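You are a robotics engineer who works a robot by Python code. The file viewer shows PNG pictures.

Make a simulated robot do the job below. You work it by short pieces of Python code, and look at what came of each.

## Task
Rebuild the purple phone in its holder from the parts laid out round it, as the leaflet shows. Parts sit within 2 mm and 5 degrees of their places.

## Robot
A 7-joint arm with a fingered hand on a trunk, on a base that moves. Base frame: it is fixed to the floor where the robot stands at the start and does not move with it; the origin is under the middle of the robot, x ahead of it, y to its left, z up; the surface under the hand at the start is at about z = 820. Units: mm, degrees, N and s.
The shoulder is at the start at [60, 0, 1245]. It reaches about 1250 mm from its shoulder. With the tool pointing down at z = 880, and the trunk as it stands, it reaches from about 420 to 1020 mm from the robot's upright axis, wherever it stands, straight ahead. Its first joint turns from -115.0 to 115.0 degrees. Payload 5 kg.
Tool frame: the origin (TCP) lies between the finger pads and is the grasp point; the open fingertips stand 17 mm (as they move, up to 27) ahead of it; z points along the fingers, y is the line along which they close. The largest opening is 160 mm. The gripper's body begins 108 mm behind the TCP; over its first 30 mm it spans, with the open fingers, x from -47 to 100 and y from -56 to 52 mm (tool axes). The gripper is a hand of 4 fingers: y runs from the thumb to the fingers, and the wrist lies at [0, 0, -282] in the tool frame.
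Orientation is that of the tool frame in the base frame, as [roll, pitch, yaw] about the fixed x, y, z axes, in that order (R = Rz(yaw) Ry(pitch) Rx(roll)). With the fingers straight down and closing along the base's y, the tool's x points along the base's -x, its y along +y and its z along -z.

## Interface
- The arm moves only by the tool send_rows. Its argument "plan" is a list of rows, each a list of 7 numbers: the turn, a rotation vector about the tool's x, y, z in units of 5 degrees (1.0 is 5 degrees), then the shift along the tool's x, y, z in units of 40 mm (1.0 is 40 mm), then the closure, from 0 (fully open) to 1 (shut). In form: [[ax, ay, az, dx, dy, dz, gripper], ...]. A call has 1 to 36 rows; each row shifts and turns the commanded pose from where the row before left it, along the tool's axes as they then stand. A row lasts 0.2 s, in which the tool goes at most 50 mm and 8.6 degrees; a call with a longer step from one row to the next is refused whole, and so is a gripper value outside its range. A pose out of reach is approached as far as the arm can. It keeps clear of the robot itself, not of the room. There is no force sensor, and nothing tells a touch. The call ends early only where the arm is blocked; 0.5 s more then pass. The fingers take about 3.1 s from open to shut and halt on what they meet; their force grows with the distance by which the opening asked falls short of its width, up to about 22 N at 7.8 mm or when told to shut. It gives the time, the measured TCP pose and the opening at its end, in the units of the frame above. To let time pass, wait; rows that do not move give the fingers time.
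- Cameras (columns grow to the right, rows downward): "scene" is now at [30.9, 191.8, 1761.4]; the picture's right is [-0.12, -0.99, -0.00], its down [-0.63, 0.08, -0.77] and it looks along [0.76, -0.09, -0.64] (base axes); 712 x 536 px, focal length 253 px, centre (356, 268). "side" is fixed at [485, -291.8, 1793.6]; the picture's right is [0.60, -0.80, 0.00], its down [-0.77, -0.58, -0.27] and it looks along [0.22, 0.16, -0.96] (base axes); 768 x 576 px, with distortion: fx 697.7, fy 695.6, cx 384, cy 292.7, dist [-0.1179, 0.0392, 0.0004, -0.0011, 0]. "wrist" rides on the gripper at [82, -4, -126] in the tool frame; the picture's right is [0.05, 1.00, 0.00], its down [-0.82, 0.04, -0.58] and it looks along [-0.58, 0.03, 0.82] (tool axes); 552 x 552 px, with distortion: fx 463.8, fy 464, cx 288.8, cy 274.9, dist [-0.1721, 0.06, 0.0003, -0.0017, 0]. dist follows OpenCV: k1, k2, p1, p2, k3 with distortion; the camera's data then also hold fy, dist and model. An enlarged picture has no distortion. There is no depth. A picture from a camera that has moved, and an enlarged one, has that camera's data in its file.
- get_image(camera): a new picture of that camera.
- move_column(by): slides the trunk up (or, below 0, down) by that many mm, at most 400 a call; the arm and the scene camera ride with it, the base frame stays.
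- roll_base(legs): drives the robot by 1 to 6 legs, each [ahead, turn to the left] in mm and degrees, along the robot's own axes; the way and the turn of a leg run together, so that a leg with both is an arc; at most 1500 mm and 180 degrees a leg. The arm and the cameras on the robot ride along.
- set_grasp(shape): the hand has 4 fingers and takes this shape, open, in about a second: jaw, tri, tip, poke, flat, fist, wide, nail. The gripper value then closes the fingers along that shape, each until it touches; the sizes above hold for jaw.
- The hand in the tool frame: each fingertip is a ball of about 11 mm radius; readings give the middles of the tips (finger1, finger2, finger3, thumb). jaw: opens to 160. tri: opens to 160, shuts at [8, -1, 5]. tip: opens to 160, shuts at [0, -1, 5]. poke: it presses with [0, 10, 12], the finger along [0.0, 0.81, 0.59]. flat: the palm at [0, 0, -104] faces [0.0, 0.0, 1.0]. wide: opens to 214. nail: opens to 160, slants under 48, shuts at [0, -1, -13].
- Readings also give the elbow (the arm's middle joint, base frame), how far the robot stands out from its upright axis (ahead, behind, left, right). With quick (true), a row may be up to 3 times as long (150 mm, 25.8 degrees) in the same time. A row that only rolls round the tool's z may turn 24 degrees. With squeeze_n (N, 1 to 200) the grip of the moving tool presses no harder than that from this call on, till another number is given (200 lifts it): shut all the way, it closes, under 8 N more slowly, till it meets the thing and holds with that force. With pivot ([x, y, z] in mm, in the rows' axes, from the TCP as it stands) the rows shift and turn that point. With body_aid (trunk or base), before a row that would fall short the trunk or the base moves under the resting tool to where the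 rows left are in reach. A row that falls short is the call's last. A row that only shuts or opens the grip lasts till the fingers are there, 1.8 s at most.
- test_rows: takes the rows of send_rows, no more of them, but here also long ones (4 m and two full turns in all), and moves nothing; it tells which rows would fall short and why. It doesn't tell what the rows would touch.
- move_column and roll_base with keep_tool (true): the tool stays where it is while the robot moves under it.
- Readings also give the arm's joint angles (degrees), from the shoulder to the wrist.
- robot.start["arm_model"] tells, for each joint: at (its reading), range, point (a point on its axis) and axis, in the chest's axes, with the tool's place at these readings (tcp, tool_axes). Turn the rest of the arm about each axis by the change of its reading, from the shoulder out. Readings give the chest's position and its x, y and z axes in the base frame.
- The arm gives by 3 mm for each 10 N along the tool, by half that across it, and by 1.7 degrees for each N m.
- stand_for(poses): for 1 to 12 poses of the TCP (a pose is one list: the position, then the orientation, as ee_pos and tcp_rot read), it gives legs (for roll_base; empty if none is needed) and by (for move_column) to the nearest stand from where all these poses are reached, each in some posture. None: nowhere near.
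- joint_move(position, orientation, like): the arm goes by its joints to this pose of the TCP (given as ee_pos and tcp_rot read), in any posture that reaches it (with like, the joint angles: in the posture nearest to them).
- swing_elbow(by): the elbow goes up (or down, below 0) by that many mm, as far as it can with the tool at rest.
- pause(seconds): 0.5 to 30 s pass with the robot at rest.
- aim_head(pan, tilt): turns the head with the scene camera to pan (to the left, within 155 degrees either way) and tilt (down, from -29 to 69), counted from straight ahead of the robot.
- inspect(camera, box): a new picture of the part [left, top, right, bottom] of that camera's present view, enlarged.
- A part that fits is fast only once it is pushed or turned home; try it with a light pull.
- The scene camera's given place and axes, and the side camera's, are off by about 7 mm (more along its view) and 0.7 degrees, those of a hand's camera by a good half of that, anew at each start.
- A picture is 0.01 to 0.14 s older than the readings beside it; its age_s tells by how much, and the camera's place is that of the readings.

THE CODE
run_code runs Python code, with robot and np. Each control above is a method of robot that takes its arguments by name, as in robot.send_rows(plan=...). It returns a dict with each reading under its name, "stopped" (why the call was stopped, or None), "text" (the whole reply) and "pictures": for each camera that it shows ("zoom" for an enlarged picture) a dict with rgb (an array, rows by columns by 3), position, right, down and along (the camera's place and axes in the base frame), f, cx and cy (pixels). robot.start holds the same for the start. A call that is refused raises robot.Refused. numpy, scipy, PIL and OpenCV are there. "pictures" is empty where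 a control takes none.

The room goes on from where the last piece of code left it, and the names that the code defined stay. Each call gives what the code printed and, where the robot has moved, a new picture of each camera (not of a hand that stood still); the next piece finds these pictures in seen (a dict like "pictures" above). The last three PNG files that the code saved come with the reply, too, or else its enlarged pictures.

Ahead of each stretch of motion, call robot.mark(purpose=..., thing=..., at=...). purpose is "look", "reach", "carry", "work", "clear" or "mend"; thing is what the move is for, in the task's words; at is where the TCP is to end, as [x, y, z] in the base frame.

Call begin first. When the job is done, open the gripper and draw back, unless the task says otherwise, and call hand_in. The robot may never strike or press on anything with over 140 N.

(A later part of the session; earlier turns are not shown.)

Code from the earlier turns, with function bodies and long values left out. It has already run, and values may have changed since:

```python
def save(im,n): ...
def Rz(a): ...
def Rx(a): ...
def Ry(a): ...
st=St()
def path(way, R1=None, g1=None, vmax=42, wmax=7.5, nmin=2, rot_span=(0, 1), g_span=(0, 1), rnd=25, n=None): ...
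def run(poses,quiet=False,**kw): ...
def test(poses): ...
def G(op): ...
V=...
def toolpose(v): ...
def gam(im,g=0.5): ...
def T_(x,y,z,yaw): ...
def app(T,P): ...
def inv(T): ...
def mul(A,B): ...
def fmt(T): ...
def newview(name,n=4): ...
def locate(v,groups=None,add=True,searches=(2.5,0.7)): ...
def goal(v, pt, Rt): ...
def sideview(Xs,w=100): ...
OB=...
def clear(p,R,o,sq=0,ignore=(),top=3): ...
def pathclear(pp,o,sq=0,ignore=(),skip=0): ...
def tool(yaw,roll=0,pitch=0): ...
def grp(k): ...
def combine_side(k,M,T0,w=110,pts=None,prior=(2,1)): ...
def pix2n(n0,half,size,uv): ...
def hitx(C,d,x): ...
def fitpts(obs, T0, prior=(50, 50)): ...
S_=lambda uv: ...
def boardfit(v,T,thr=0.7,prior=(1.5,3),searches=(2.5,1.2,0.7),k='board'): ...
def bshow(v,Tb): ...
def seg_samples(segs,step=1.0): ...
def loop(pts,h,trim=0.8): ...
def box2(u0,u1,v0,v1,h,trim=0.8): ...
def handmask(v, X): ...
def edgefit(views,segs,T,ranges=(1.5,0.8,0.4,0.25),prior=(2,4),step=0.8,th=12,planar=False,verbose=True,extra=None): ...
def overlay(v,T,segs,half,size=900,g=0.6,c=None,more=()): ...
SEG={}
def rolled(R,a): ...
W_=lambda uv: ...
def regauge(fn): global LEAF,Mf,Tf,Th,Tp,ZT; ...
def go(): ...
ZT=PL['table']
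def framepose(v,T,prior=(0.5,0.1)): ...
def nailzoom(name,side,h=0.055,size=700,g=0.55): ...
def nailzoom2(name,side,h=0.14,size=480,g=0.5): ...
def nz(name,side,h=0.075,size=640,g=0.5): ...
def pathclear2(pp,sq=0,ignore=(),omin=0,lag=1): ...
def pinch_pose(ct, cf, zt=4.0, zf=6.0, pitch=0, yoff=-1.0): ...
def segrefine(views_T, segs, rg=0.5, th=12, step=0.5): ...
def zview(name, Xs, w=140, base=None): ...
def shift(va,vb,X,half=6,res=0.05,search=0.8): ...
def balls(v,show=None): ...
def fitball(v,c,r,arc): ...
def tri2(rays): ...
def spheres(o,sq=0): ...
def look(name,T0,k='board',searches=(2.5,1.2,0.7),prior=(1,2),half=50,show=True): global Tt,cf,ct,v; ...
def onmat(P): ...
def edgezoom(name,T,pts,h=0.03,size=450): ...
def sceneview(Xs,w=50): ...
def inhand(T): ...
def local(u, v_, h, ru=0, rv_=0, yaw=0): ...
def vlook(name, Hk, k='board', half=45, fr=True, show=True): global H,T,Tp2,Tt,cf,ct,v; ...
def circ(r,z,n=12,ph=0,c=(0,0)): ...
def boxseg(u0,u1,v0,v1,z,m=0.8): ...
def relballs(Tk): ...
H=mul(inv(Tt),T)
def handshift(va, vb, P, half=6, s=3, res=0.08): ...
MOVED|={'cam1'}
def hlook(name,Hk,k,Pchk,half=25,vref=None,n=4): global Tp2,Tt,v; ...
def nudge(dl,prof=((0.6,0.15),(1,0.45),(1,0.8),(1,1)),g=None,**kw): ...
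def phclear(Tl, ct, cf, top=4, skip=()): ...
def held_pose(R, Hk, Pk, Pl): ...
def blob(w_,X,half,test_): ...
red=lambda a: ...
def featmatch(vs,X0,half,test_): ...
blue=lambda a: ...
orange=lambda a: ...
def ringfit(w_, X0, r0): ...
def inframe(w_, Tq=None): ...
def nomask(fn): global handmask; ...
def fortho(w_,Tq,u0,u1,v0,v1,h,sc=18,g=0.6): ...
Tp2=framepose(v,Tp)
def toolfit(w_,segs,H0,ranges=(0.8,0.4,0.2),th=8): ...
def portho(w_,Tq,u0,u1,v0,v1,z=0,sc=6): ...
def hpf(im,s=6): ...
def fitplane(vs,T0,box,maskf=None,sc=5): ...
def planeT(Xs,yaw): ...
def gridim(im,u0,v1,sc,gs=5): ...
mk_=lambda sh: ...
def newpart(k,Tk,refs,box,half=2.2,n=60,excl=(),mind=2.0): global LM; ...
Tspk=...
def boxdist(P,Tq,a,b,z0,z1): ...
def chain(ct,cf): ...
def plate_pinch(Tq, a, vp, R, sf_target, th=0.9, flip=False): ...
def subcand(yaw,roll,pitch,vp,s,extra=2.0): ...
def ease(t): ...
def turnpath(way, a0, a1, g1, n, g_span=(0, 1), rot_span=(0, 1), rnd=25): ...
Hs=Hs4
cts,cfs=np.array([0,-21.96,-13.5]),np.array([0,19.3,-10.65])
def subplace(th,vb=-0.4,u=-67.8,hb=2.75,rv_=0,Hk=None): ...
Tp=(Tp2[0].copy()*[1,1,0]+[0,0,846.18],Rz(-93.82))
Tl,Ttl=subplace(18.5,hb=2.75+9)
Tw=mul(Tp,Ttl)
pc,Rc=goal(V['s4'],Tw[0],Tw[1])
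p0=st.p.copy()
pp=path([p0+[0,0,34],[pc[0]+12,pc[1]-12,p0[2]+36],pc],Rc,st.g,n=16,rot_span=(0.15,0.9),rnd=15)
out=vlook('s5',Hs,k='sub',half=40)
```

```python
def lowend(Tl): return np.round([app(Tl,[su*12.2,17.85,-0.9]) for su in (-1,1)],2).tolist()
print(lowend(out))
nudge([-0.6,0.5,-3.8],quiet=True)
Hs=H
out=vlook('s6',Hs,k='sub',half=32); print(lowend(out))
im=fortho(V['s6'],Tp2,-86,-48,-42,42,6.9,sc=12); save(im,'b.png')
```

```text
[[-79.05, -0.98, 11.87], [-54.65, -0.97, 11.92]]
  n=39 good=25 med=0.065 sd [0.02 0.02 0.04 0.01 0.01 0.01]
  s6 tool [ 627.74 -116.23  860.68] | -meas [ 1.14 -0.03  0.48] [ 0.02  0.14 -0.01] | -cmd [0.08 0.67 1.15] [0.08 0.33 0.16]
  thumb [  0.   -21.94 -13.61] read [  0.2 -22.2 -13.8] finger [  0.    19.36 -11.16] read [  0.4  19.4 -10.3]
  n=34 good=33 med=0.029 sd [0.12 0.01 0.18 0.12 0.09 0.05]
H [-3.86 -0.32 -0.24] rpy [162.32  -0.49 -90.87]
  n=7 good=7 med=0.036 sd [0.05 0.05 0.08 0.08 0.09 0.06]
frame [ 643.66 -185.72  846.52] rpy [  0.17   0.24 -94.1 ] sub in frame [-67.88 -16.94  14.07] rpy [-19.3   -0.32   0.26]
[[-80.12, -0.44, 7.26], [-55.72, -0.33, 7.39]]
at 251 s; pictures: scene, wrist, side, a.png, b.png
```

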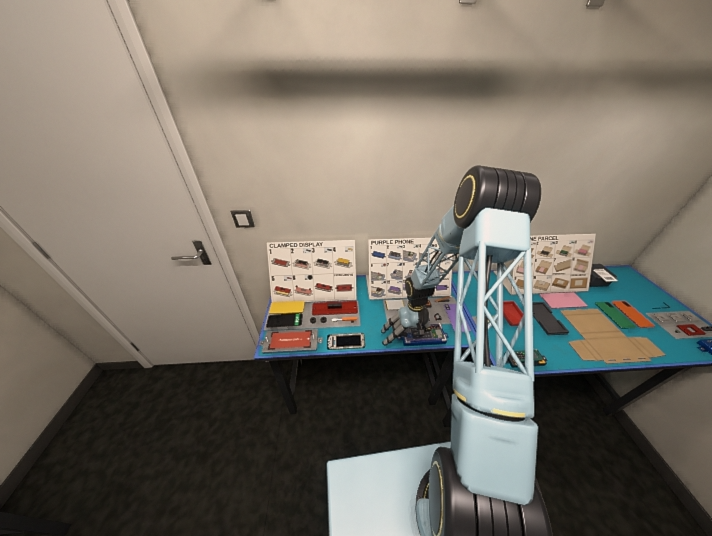

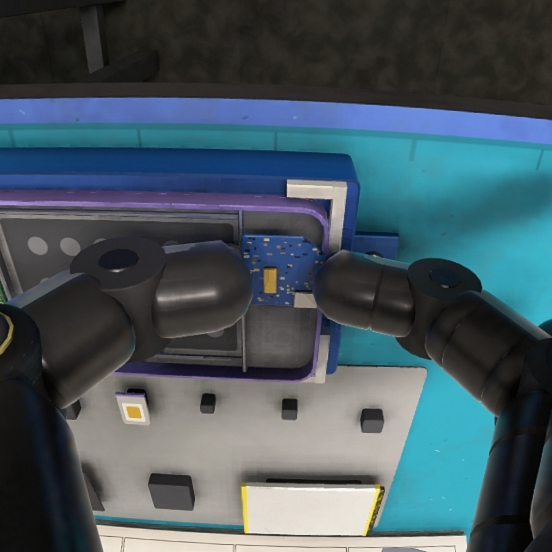

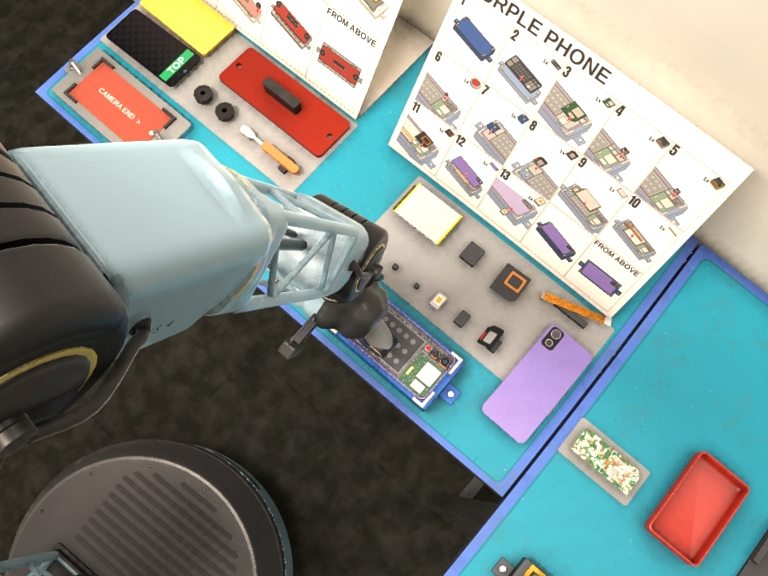

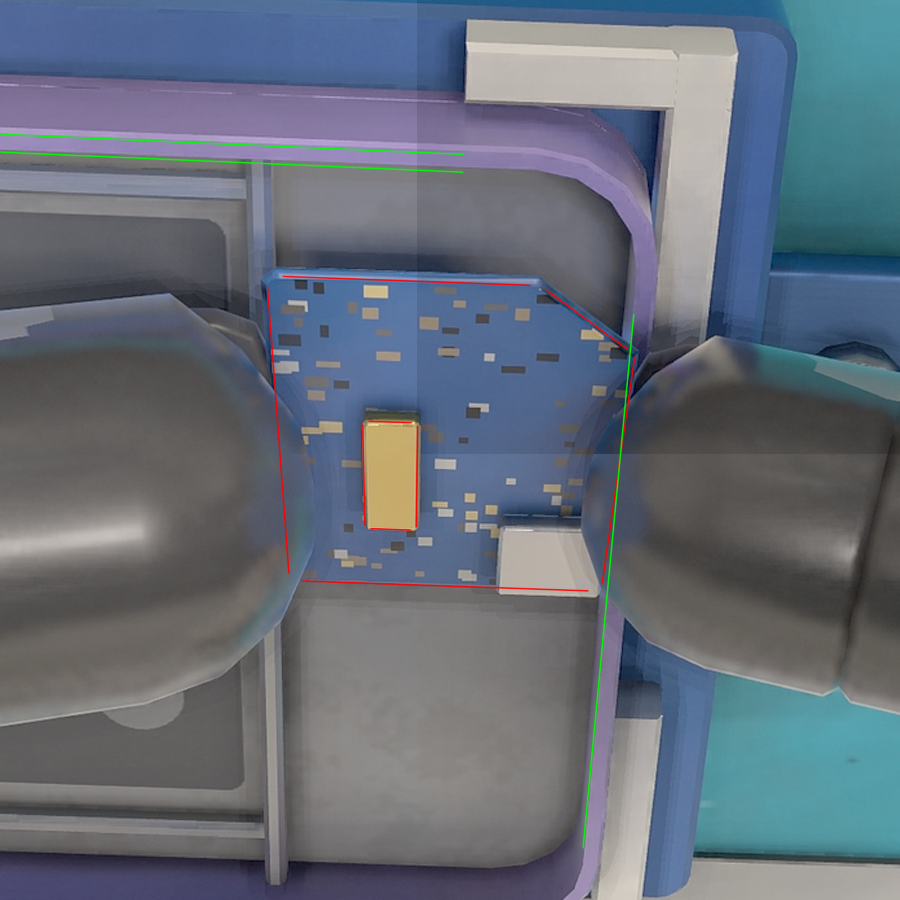

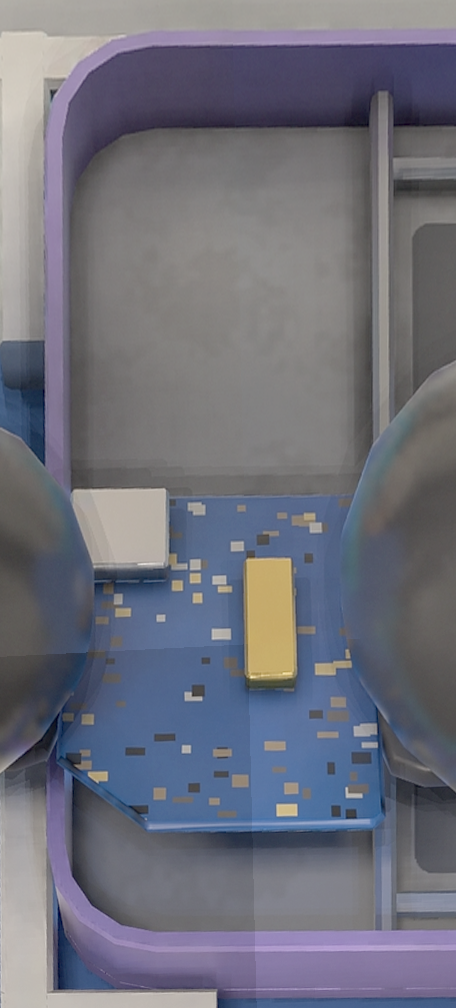

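```python
Tp=(np.array([643.72,-185.8,846.18]),Rz(-93.87))
nudge([0.1,-0.1,-5.0],prof=((1,0.2),(1,0.5),(1,0.8),(1,1)),quiet=True)
out=vlook('s7',Hs,k='sub',half=32); print(lowend(out))
o2=mul(inv(Tp),mul(toolpose(V['s7']),H)); print(fmt(o2),lowend(o2))
```

```text
n=39 good=24 med=0.056 sd [0.02 0.02 0.04 0.01 0.01 0.01]
  s7 tool [ 628.31 -116.28  855.67] | -meas [1.11 0.32 0.97] [ 0.01  0.15 -0.02] | -cmd [0.75 0.72 1.14] [0.07 0.34 0.15]
  thumb [  0.   -21.94 -13.65] read [  0.2 -22.2 -13.8] finger [  0.    19.23 -10.88] read [  0.4  19.4 -10.3]
  n=33 good=32 med=0.029 sd [0.12 0.01 0.18 0.12 0.09 0.05]
H [-3.79 -0.32 -0.19] rpy [161.48  -0.49 -90.83]
  n=8 good=6 med=0.020 sd [0.06 0.06 0.1  0.08 0.09 0.07]
frame [ 643.56 -185.67  846.39] rpy [  0.    -0.01 -93.85] sub in frame [-67.83 -16.08   9.39] rpy [-19.98  -0.09  -0.04]
[[-80.01, 0.4, 2.43], [-55.61, 0.38, 2.46]]
[-67.95 -16.28   9.59] rpy [-19.98  -0.09  -0.02] [[-80.13, 0.19, 2.62], [-55.73, 0.19, 2.66]]
at 253 s; pictures: scene, wrist, side, a.png
```

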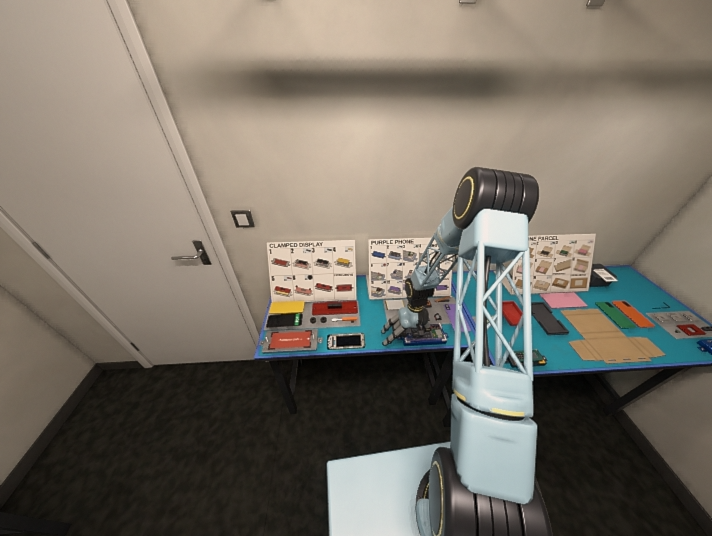

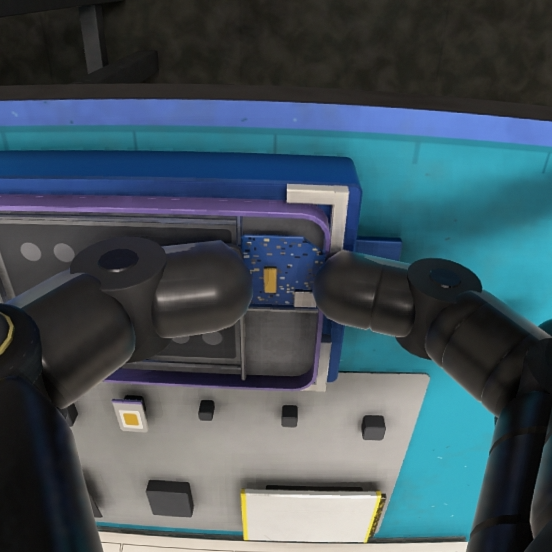

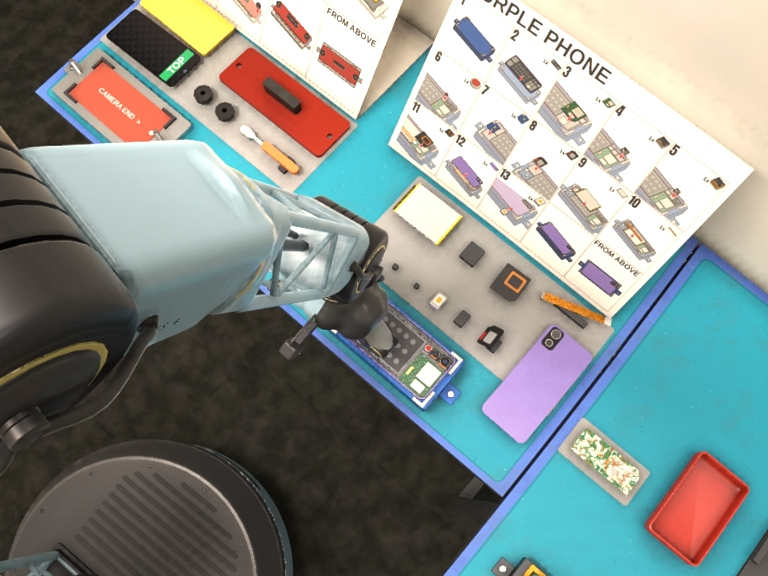

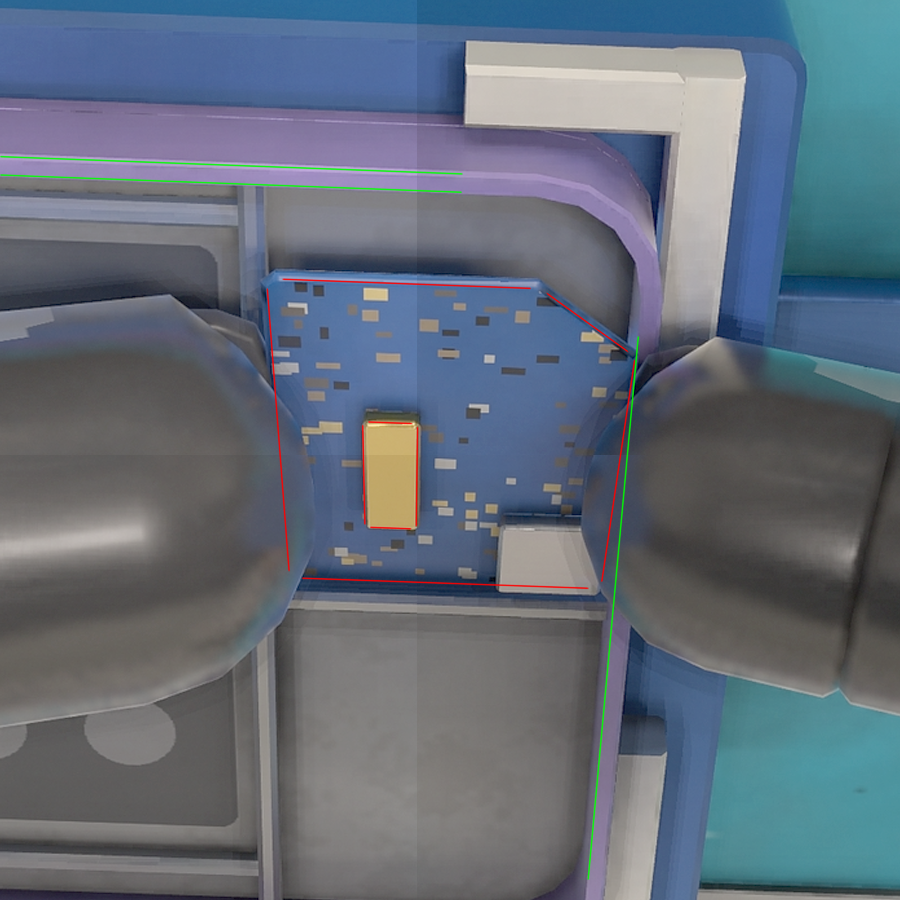

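```python
robot.mark(purpose='clear',thing='blue sub-board',at=[float(x) for x in np.round(st.p+[0,0,1],1)])
d=Tp[1]@np.array([-0.3,0,0])
r=run([(st.p+d,st.R,G(21.5)),(st.p+d,st.R,G(21.5)),(st.p+d,st.R,G(21.5))],quiet=True)
print(st.last['ee_pos'],st.last['opening'],st.last['fingertips'])
Tg=mul(Tp,local(-67.8,-17.6,3.5))
Ts8=look('s8',Tg,k='sub',half=32)
Tf=framepose(V['s8'],Tp); Tf=Tf if isinstance(Tf,tuple) and len(Tf)==2 else Tf[0]
print(fmt(Tf), fmt(mul(inv(Tf),Ts8)))
```

```text
[627.2, -116.6, 854.9] 20.9 [[30.1, 124.3, -14.4], [0.4, 20.5, -10.9], [-30.1, 120.5, -11.5], [-0.4, -22.6, -13.9]]
  n=37 good=25 med=0.049 sd [0.02 0.02 0.04 0.01 0.01 0.01]
  s8 tool [ 628.27 -116.32  855.89] | -meas [1.07 0.28 0.99] [ 0.02  0.13 -0.01] | -cmd [0.69 0.37 1.35] [0.09 0.32 0.16]
  n=32 good=32 med=0.047 sd [0.12 0.01 0.19 0.2  0.17 0.06]
sub [ 630.64 -116.79  849.92] rpy [ -0.34   0.06 -93.9 ]
  thumb [  0.   -23.72 -13.57] read [ -0.4 -22.6 -13.9] finger [  0.    20.92 -10.08] read [  0.4  20.5 -10.9]
thumb in part [23.25 -2.5  19.79] finger [-21.33  -1.95  15.8 ]
  n=7 good=5 med=0.035 sd [0.06 0.06 0.08 0.09 0.09 0.07]
[ 643.61 -185.74  846.32] rpy [  0.02   0.01 -93.85] [-67.93 -17.57   3.61] rpy [-0.36  0.05 -0.05]
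at 254 s; pictures: scene, wrist, side, a.png, b.png
```

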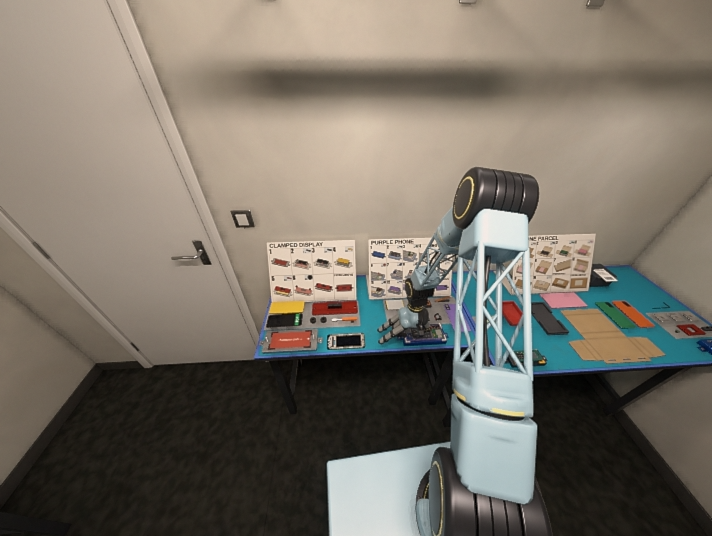

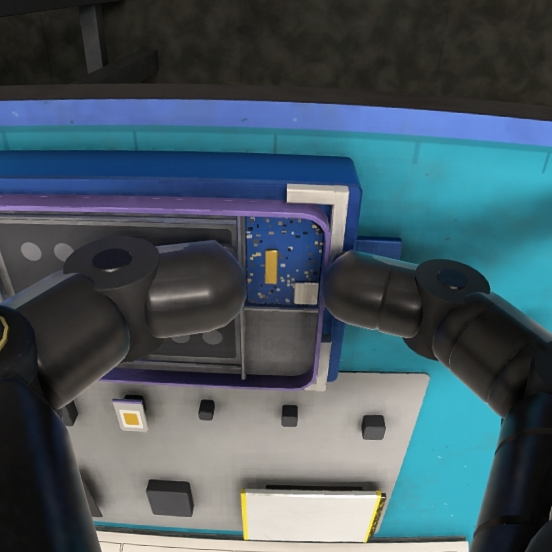

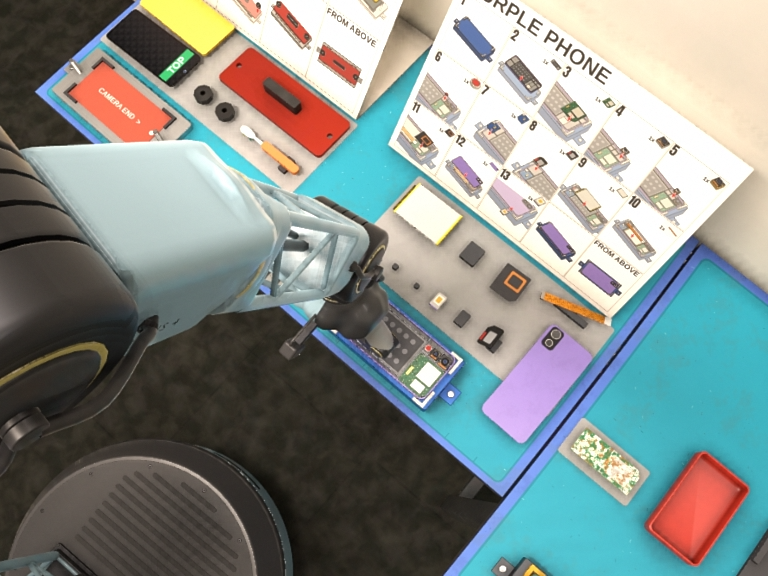

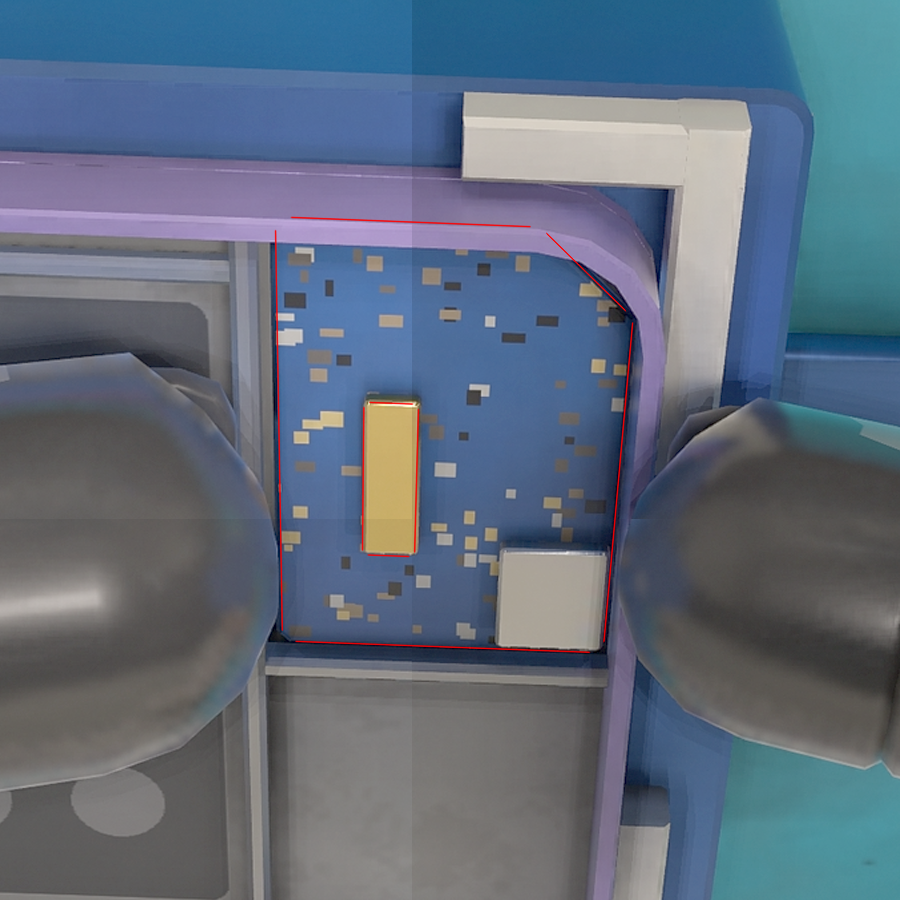

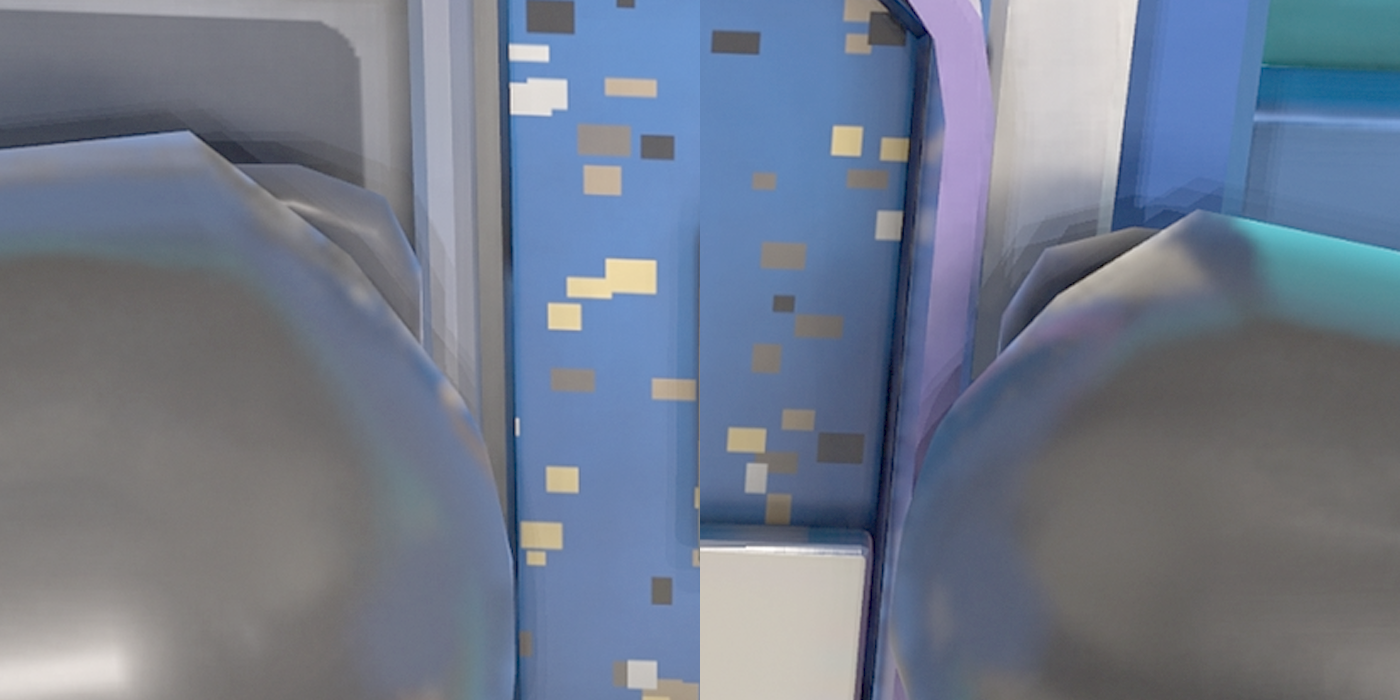

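```python
Tp=(np.array([643.63,-185.76,846.18]),Rz(-93.85))
OB['sub']=(T_(0,0,0,0),1,1,0) if False else OB['sub']
Tw0=(np.array([0,0,ZT+9.9]),np.eye(3))
ims=[]
for n in ('s4','s1','m1','m2','m8'):
    try:
        im=portho(V[n],Tw0,705,765,-315,-215,0,sc=7); ims.append(gridim(gam(im,0.6),705,-215,7,10))
    except Exception as e: print(n,e)
save(np.hstack(ims[:4]),'a.png')
vs=sideview([np.array([733,-288,832.]),np.array([735,-237,830.])],w=70)
im=portho(vs,Tw0,705,765,-315,-215,0,sc=7); save(gridim(gam(im,0.6),705,-215,7,10),'b.png')
print(SEG['spk'])
print([ (n,np.round(toolpose(V[n])[0])) for n in V if hasattr(V[n],'info')][-45:])
```

```text
[(array([ -3.1, -11.8,   0. ]), array([  6.7, -11.8,   0. ])), (array([ 8.7, -9.8,  0. ]), array([8.7, 5. , 0. ])), (array([6.7, 7. , 0. ]), array([-3.1,  7. ,  0. ])), (array([-5.1,  5. ,  0. ]), array([-5.1, -9.8,  0. ])), (array([-11.1, -12. ,   0. ]), array([ -8., -12.,   0.])), (array([ -7.6, -11.6,   0. ]), array([-7.6,  1.2,  0. ])), (array([-8. ,  1.6,  0. ]), array([-11.1,   1.6,   0. ])), (array([-11.5,   1.2,   0. ]), array([-11.5, -11.6,   0. ]))]
[('b47', array([ 628., -242.,  856.])), ('b48', array([ 628., -242.,  854.])), ('b49', array([ 628., -243.,  865.])), ('b50', array([ 630., -242.,  851.])), ('c1', array([ 772., -104.,  841.])), ('c2', array([ 771., -105.,  827.])), ('c3', array([ 771., -104.,  827.])), ('c4', array([ 770., -105.,  843.])), ('c5', array([ 661., -258.,  862.])), ('c6', array([ 662., -261.,  857.])), ('c7', array([ 662., -260.,  857.])), ('c8', array([ 662., -260.,  855.])), ('c9', array([ 662., -260.,  853.])), ('c10', array([ 662., -260.,  855.])), ('d1', array([ 770., -304.,  844.])), ('d2', array([ 769., -304.,  827.])), ('d3', array([ 769., -304.,  827.])), ('d4', array([ 769., -304.,  846.])),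 ('d5', array([ 662., -243.,  862.])), ('d6', array([ 662., -243.,  857.])), ('d7', array([ 662., -243.,  857.])), ('d8', array([ 662., -244.,  855.])), ('d9', array([ 662., -243.,  873.])), ('m1', array([ 734., -161.,  847.])), ('d10', array([ 662., -243.,  855.])), ('d11', array([ 663., -243.,  855.])), ('d12', array([ 662., -243.,  854.])), ('m2', array([ 733., -161.,  830.])), ('m3', array([ 733., -161.,  829.])), ('m4', array([ 731., -161.,  852.])), ('m5', array([ 663., -231.,  857.])), ('m6', array([ 663., -231.,  854.])), ('m7', array([ 663., -230.,  854.])), ('m8', array([ 664., -230.,  868.])), ('sub_r0', array([ -7., -91.,  -1.])), ('sub_r1', array([-78.,  -5.,   7.])), ('sub_r2', array([-30.,  68.,  28.])), ('s1', array([ 738., -238.,  846.])), ('s2', array([ 740., -238.,  831.])), ('s3', array([ 740., -238.,  831.])), ('s4', array([ 740., -238.,  843.])), ('s5', array([ 627., -117.,  865.])), ('s6', array([ 628., -116.,  861.])), ('s7', array([ 628., -116.,  856.])), ('s8', array([ 628., -116.,  856.]))]
at 254 s; pictures: a.png, b.png
```

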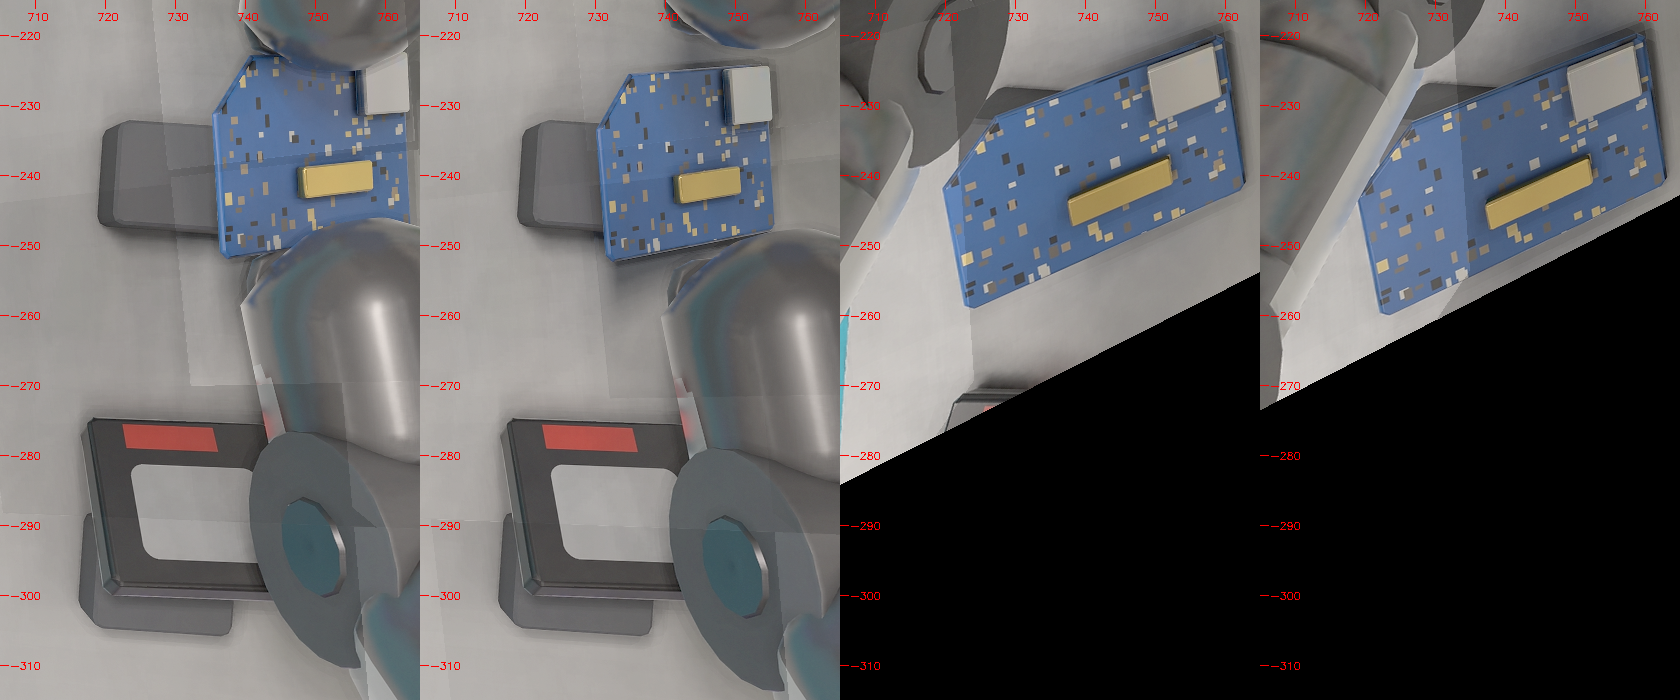

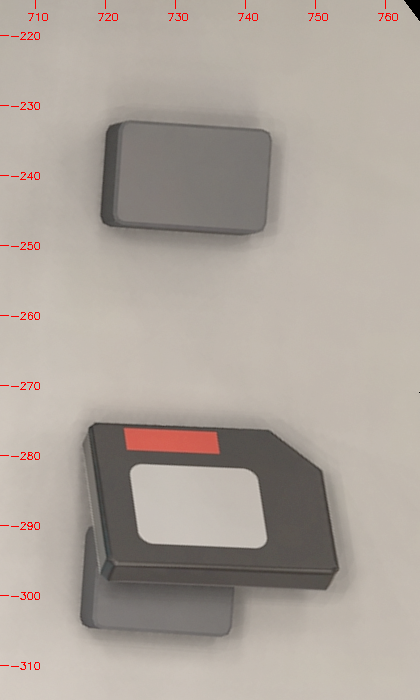

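```python
OB['sub']=(T_(732.3,-240,0,-93.9),7.6,11.3,9.9)
OB['stS']=(T_(728.2,-297.8,0,-93.9),7.7,10.4,9.9)
vs=sideview([np.array([733,-288,832.])],w=50)
Tk=nomask(lambda: edgefit([vs,V['s4'],V['d1']] ,SEG['spk'],Tspk)) if False else None
def spkbox(t,a=12.3,b=16.6,cut=6.5):
    P=[(a,-b),(a,b),(-a+cut,b),(-a,b-cut),(-a,-b)]
    sg=[]
    for i in range(5):
        p,q=P[i],P[(i+1)%5]
        sg+= [(np.array([*p,0.]),np.array([*q,0.])),(np.array([*p,-t]),np.array([*q,-t])),(np.array([*p,0.]),np.array([*p,-t]))]
    return sg
ims=[overlay(w_,Tspk,SEG['spk'],24,size=700,more=[(Tspk,spkbox(5.0))]) for w_ in (vs,V['s4'])]
save(np.hstack(ims),'a.png')
ims=[overlay(w_,Tspk,[],24,size=700) for w_ in (vs,V['s4'])]
save(np.hstack(ims),'b.png')
ims=[overlay(V[n],Tspk,SEG['spk'],24,size=700,more=[(Tspk,spkbox(5.0))]) for n in ('d1','d4')]
save(np.hstack(ims),'c.png')
```

```text
at 254 s; pictures: a.png, b.png, c.png
```

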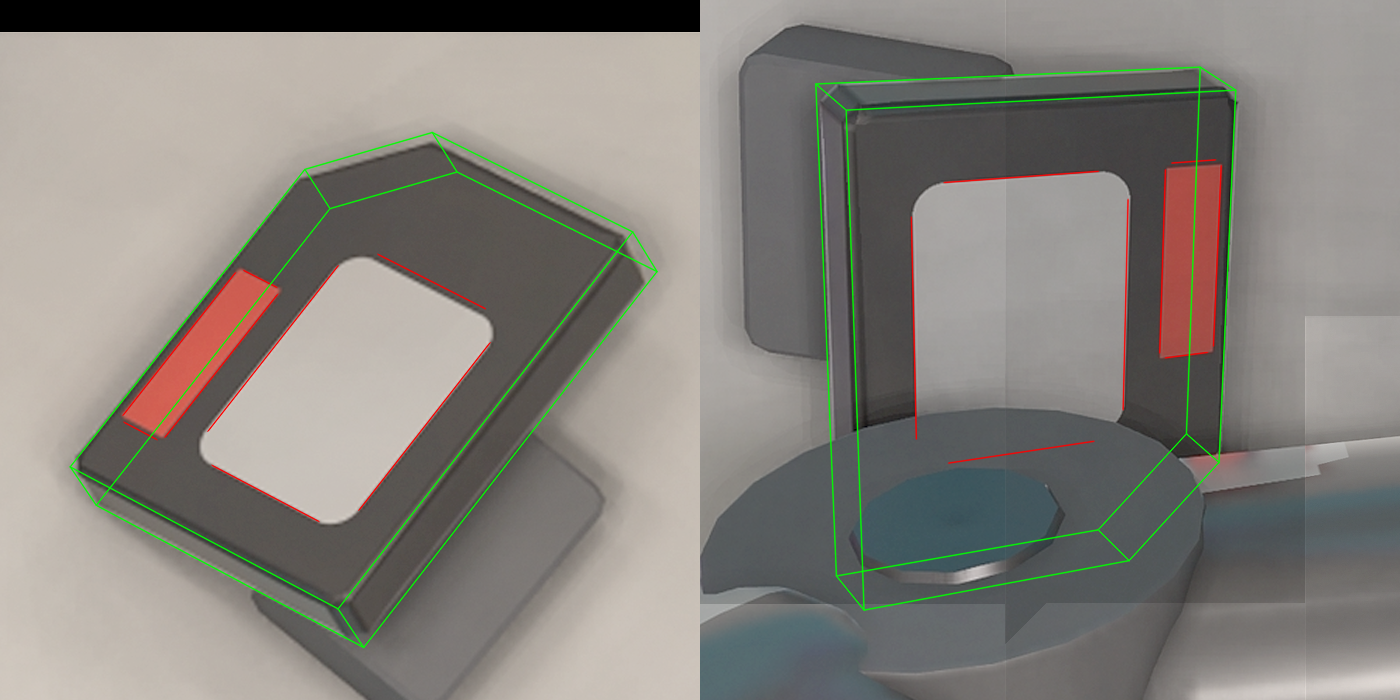

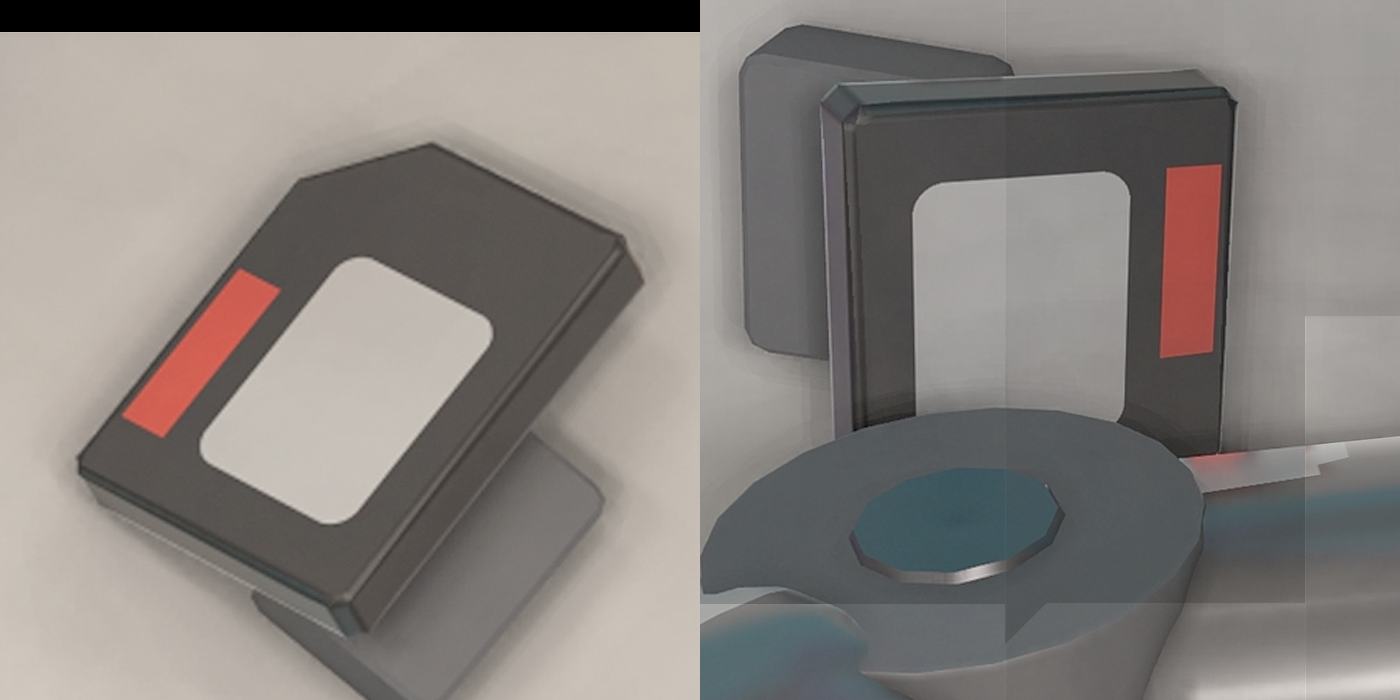

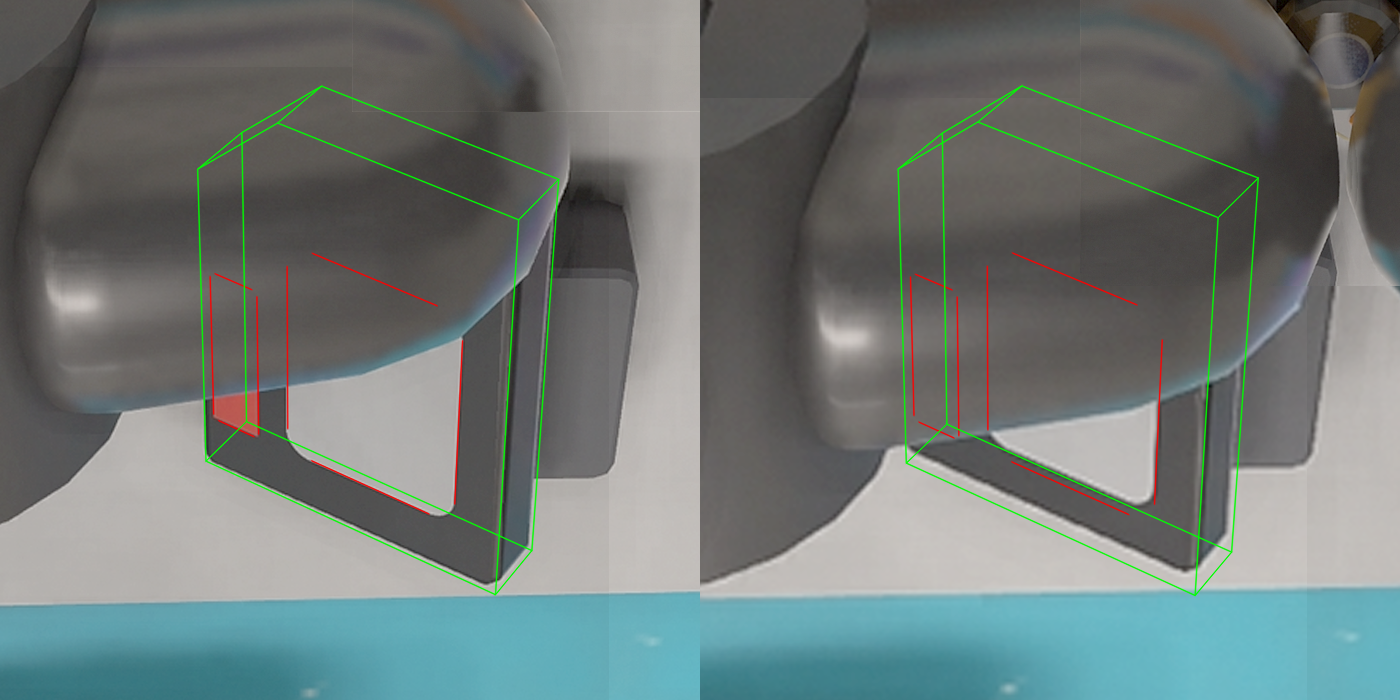

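```python
RK=tool(-1.9,2,0)
cto=np.array([0,-23.7,-13.6])
def thumb_at(b): return np.array(b,float)+[0,0,ZT]-RK@cto
ph=thumb_at([731,-280,37])
pc,Rc=goal(V['s4'],ph,RK); print(np.round(pc,1))
p0=st.p.copy()
pp=path([p0+[0,0,20],[pc[0]-8,pc[1]+10,p0[2]+18],pc],Rc,st.g,n=14,rot_span=(0.15,0.9),rnd=18)
pathclear2(pp,sq=0)
print([np.round(q[0],0).tolist() for q in pp])
robot.mark(purpose='reach',thing='speaker',at=[float(x) for x in np.round(thumb_at([731,-296,27.5]),1)])
r=run(pp,quiet=True)
print(st.last['ee_pos'],st.last['tcp_rot'],st.last['opening'],st.last['fingertips'])
v=newview('k1'); locate(v); ct,cf=balls(v)
Tt=toolpose(v); print('thumb ball',np.round(app(Tt,ct)-[0,0,ZT],2))
save(overlay(v,Tspk,SEG['spk'],35,more=[(Tspk,spkbox(4.9))]),'a.png')
```

```text
[ 731.6 -256.5  843.7]
path min [((3.2, 'ttip', 'frame'), 0), ((3.7, 'ttip', 'spk'), 13), ((6.4, 'ttip', 'spk'), 12), ((11.6, 'ttip', 'frame'), 1)] rows 14
[[628.0, -117.0, 858.0], [628.0, -117.0, 866.0], [633.0, -124.0, 874.0], [643.0, -137.0, 874.0], [654.0, -152.0, 874.0], [666.0, -169.0, 874.0], [679.0, -187.0, 873.0], [692.0, -204.0, 873.0], [705.0, -221.0, 873.0], [716.0, -236.0, 872.0], [725.0, -248.0, 865.0], [729.0, -253.0, 854.0], [731.0, -256.0, 846.0], [732.0, -256.0, 844.0]]
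[731.9, -257.6, 845.1] [178.2, 0.1, 178.2] 21.0 [[30.6, 123.6, -15.1], [0.4, 20.5, -10.9], [-29.7, 121.6, -12.7], [-0.4, -22.6, -13.9]]
  n=31 good=20 med=0.069 sd [0.02 0.02 0.03 0.03 0.02 0.01]
  k1 tool [ 731.63 -255.65  845.47] | -meas [-0.27  1.95  0.37] [-0.01  0.01 -0.07] | -cmd [0.04 0.81 1.74] [0.01 0.11 0.03]
  thumb [  0.   -23.85 -13.6 ] read [ -0.4 -22.6 -13.9] finger [  0.    21.83 -10.95] read [  0.4  20.5 -10.9]
thumb ball [ 730.82 -279.9    38.03]
at 257 s; pictures: scene, wrist, side, a.png
```

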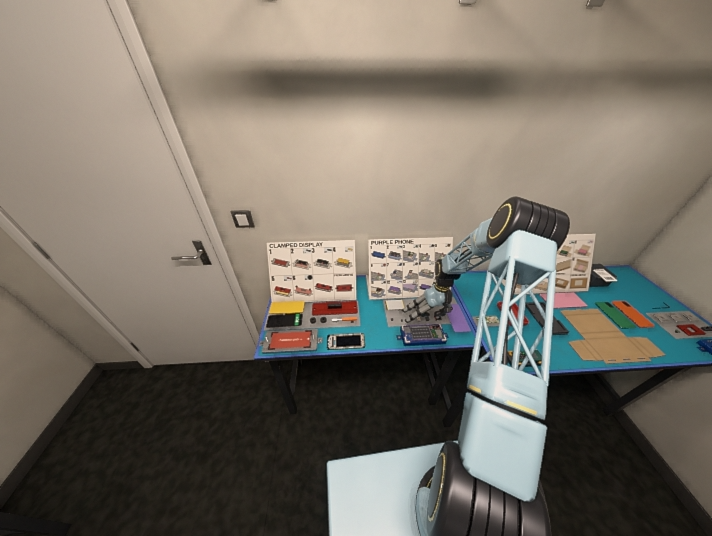

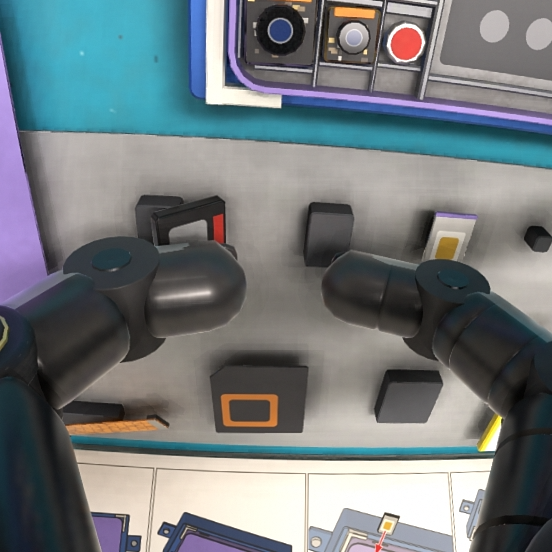

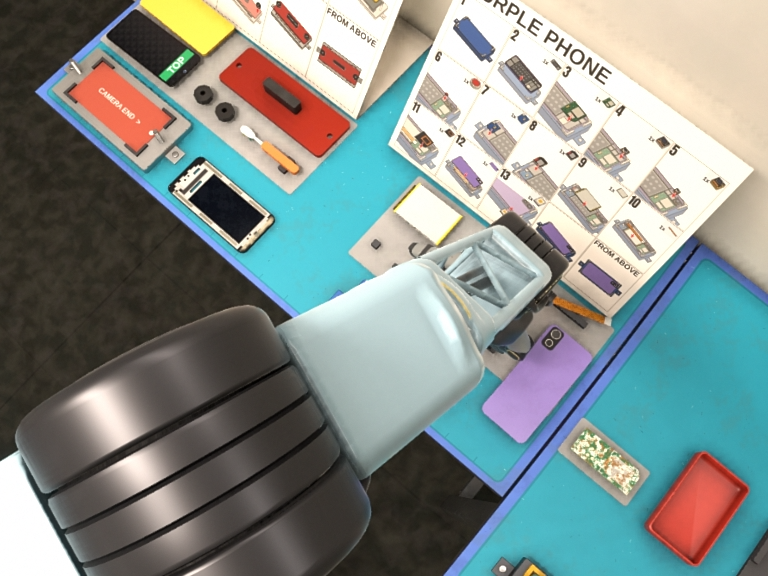

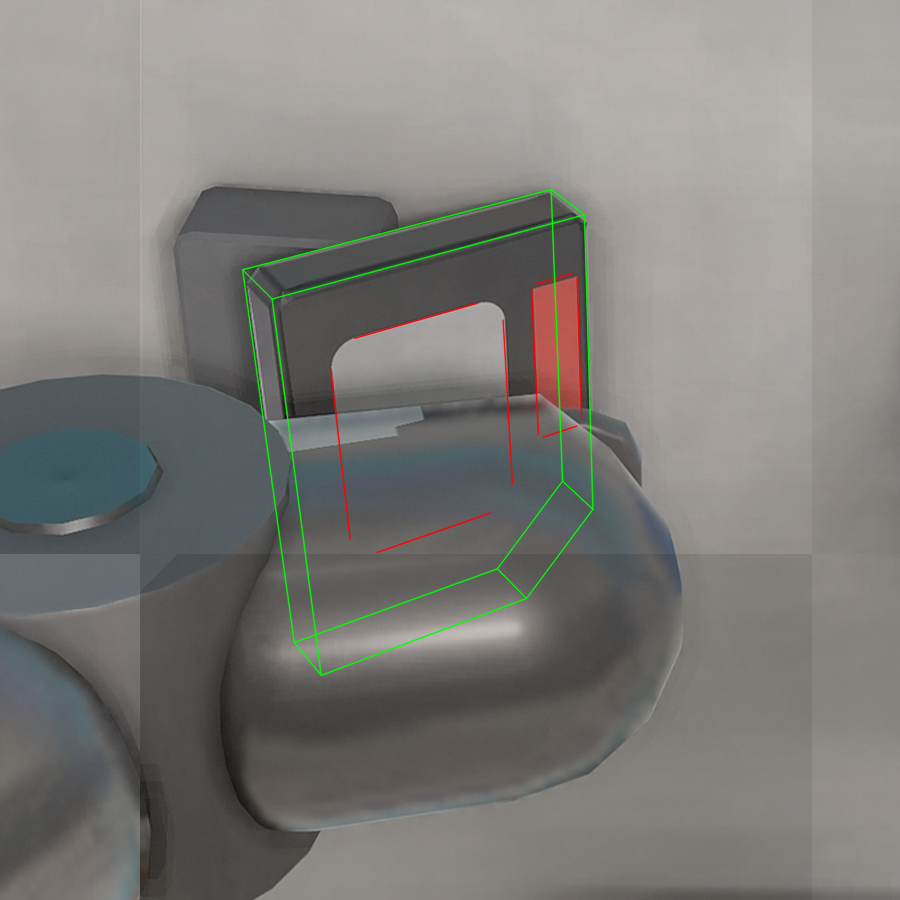

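```python
MOVED.add('spk') if isinstance(MOVED,set) else MOVED.append('spk')
robot.mark(purpose='work',thing='speaker',at=[float(x) for x in np.round(thumb_at([731,-296,27.5]),1)])
way=[goal(V['k1'],thumb_at(b),RK)[0] for b in ([731,-283.5,32.5],[731,-295.5,28.2])]
pp=path(way,st.R,st.g,n=7,rnd=3)
r=run(pp,quiet=True)
print(st.last['ee_pos'],st.last['tcp_rot'],st.last['opening'],st.last['fingertips'])
v=newview('k2'); locate(v); ct,cf=balls(v)
Tt=toolpose(v); print('thumb ball',np.round(app(Tt,ct)-[0,0,ZT],2))
Tg=(np.array([735,-288.6,ZT+14.8]),Rz(-91.8))
save(overlay(v,Tg,SEG['spk'],35,more=[(Tg,spkbox(4.9))]),'a.png')
```

```text
[730.9, -271.3, 835.0] [178.2, 0.1, 178.2] 21.0 [[30.6, 123.6, -15.1], [0.4, 20.5, -10.9], [-29.7, 121.6, -12.7], [-0.4, -22.6, -13.9]]
  n=30 good=19 med=0.055 sd [0.02 0.02 0.04 0.04 0.02 0.01]
  k2 tool [ 731.19 -271.28  835.5 ] | -meas [0.29 0.02 0.5 ] [-0.01 -0.05 -0.1 ] | -cmd [-0.58  0.88  1.51] [ 0.    0.05 -0.  ]
  thumb [  0.   -23.78 -13.62] read [ -0.4 -22.6 -13.9] finger [  0.    21.83 -11.01] read [  0.4  20.5 -10.9]
thumb ball [ 730.35 -295.47   28.08]
at 259 s; pictures: scene, wrist, side, a.png
```

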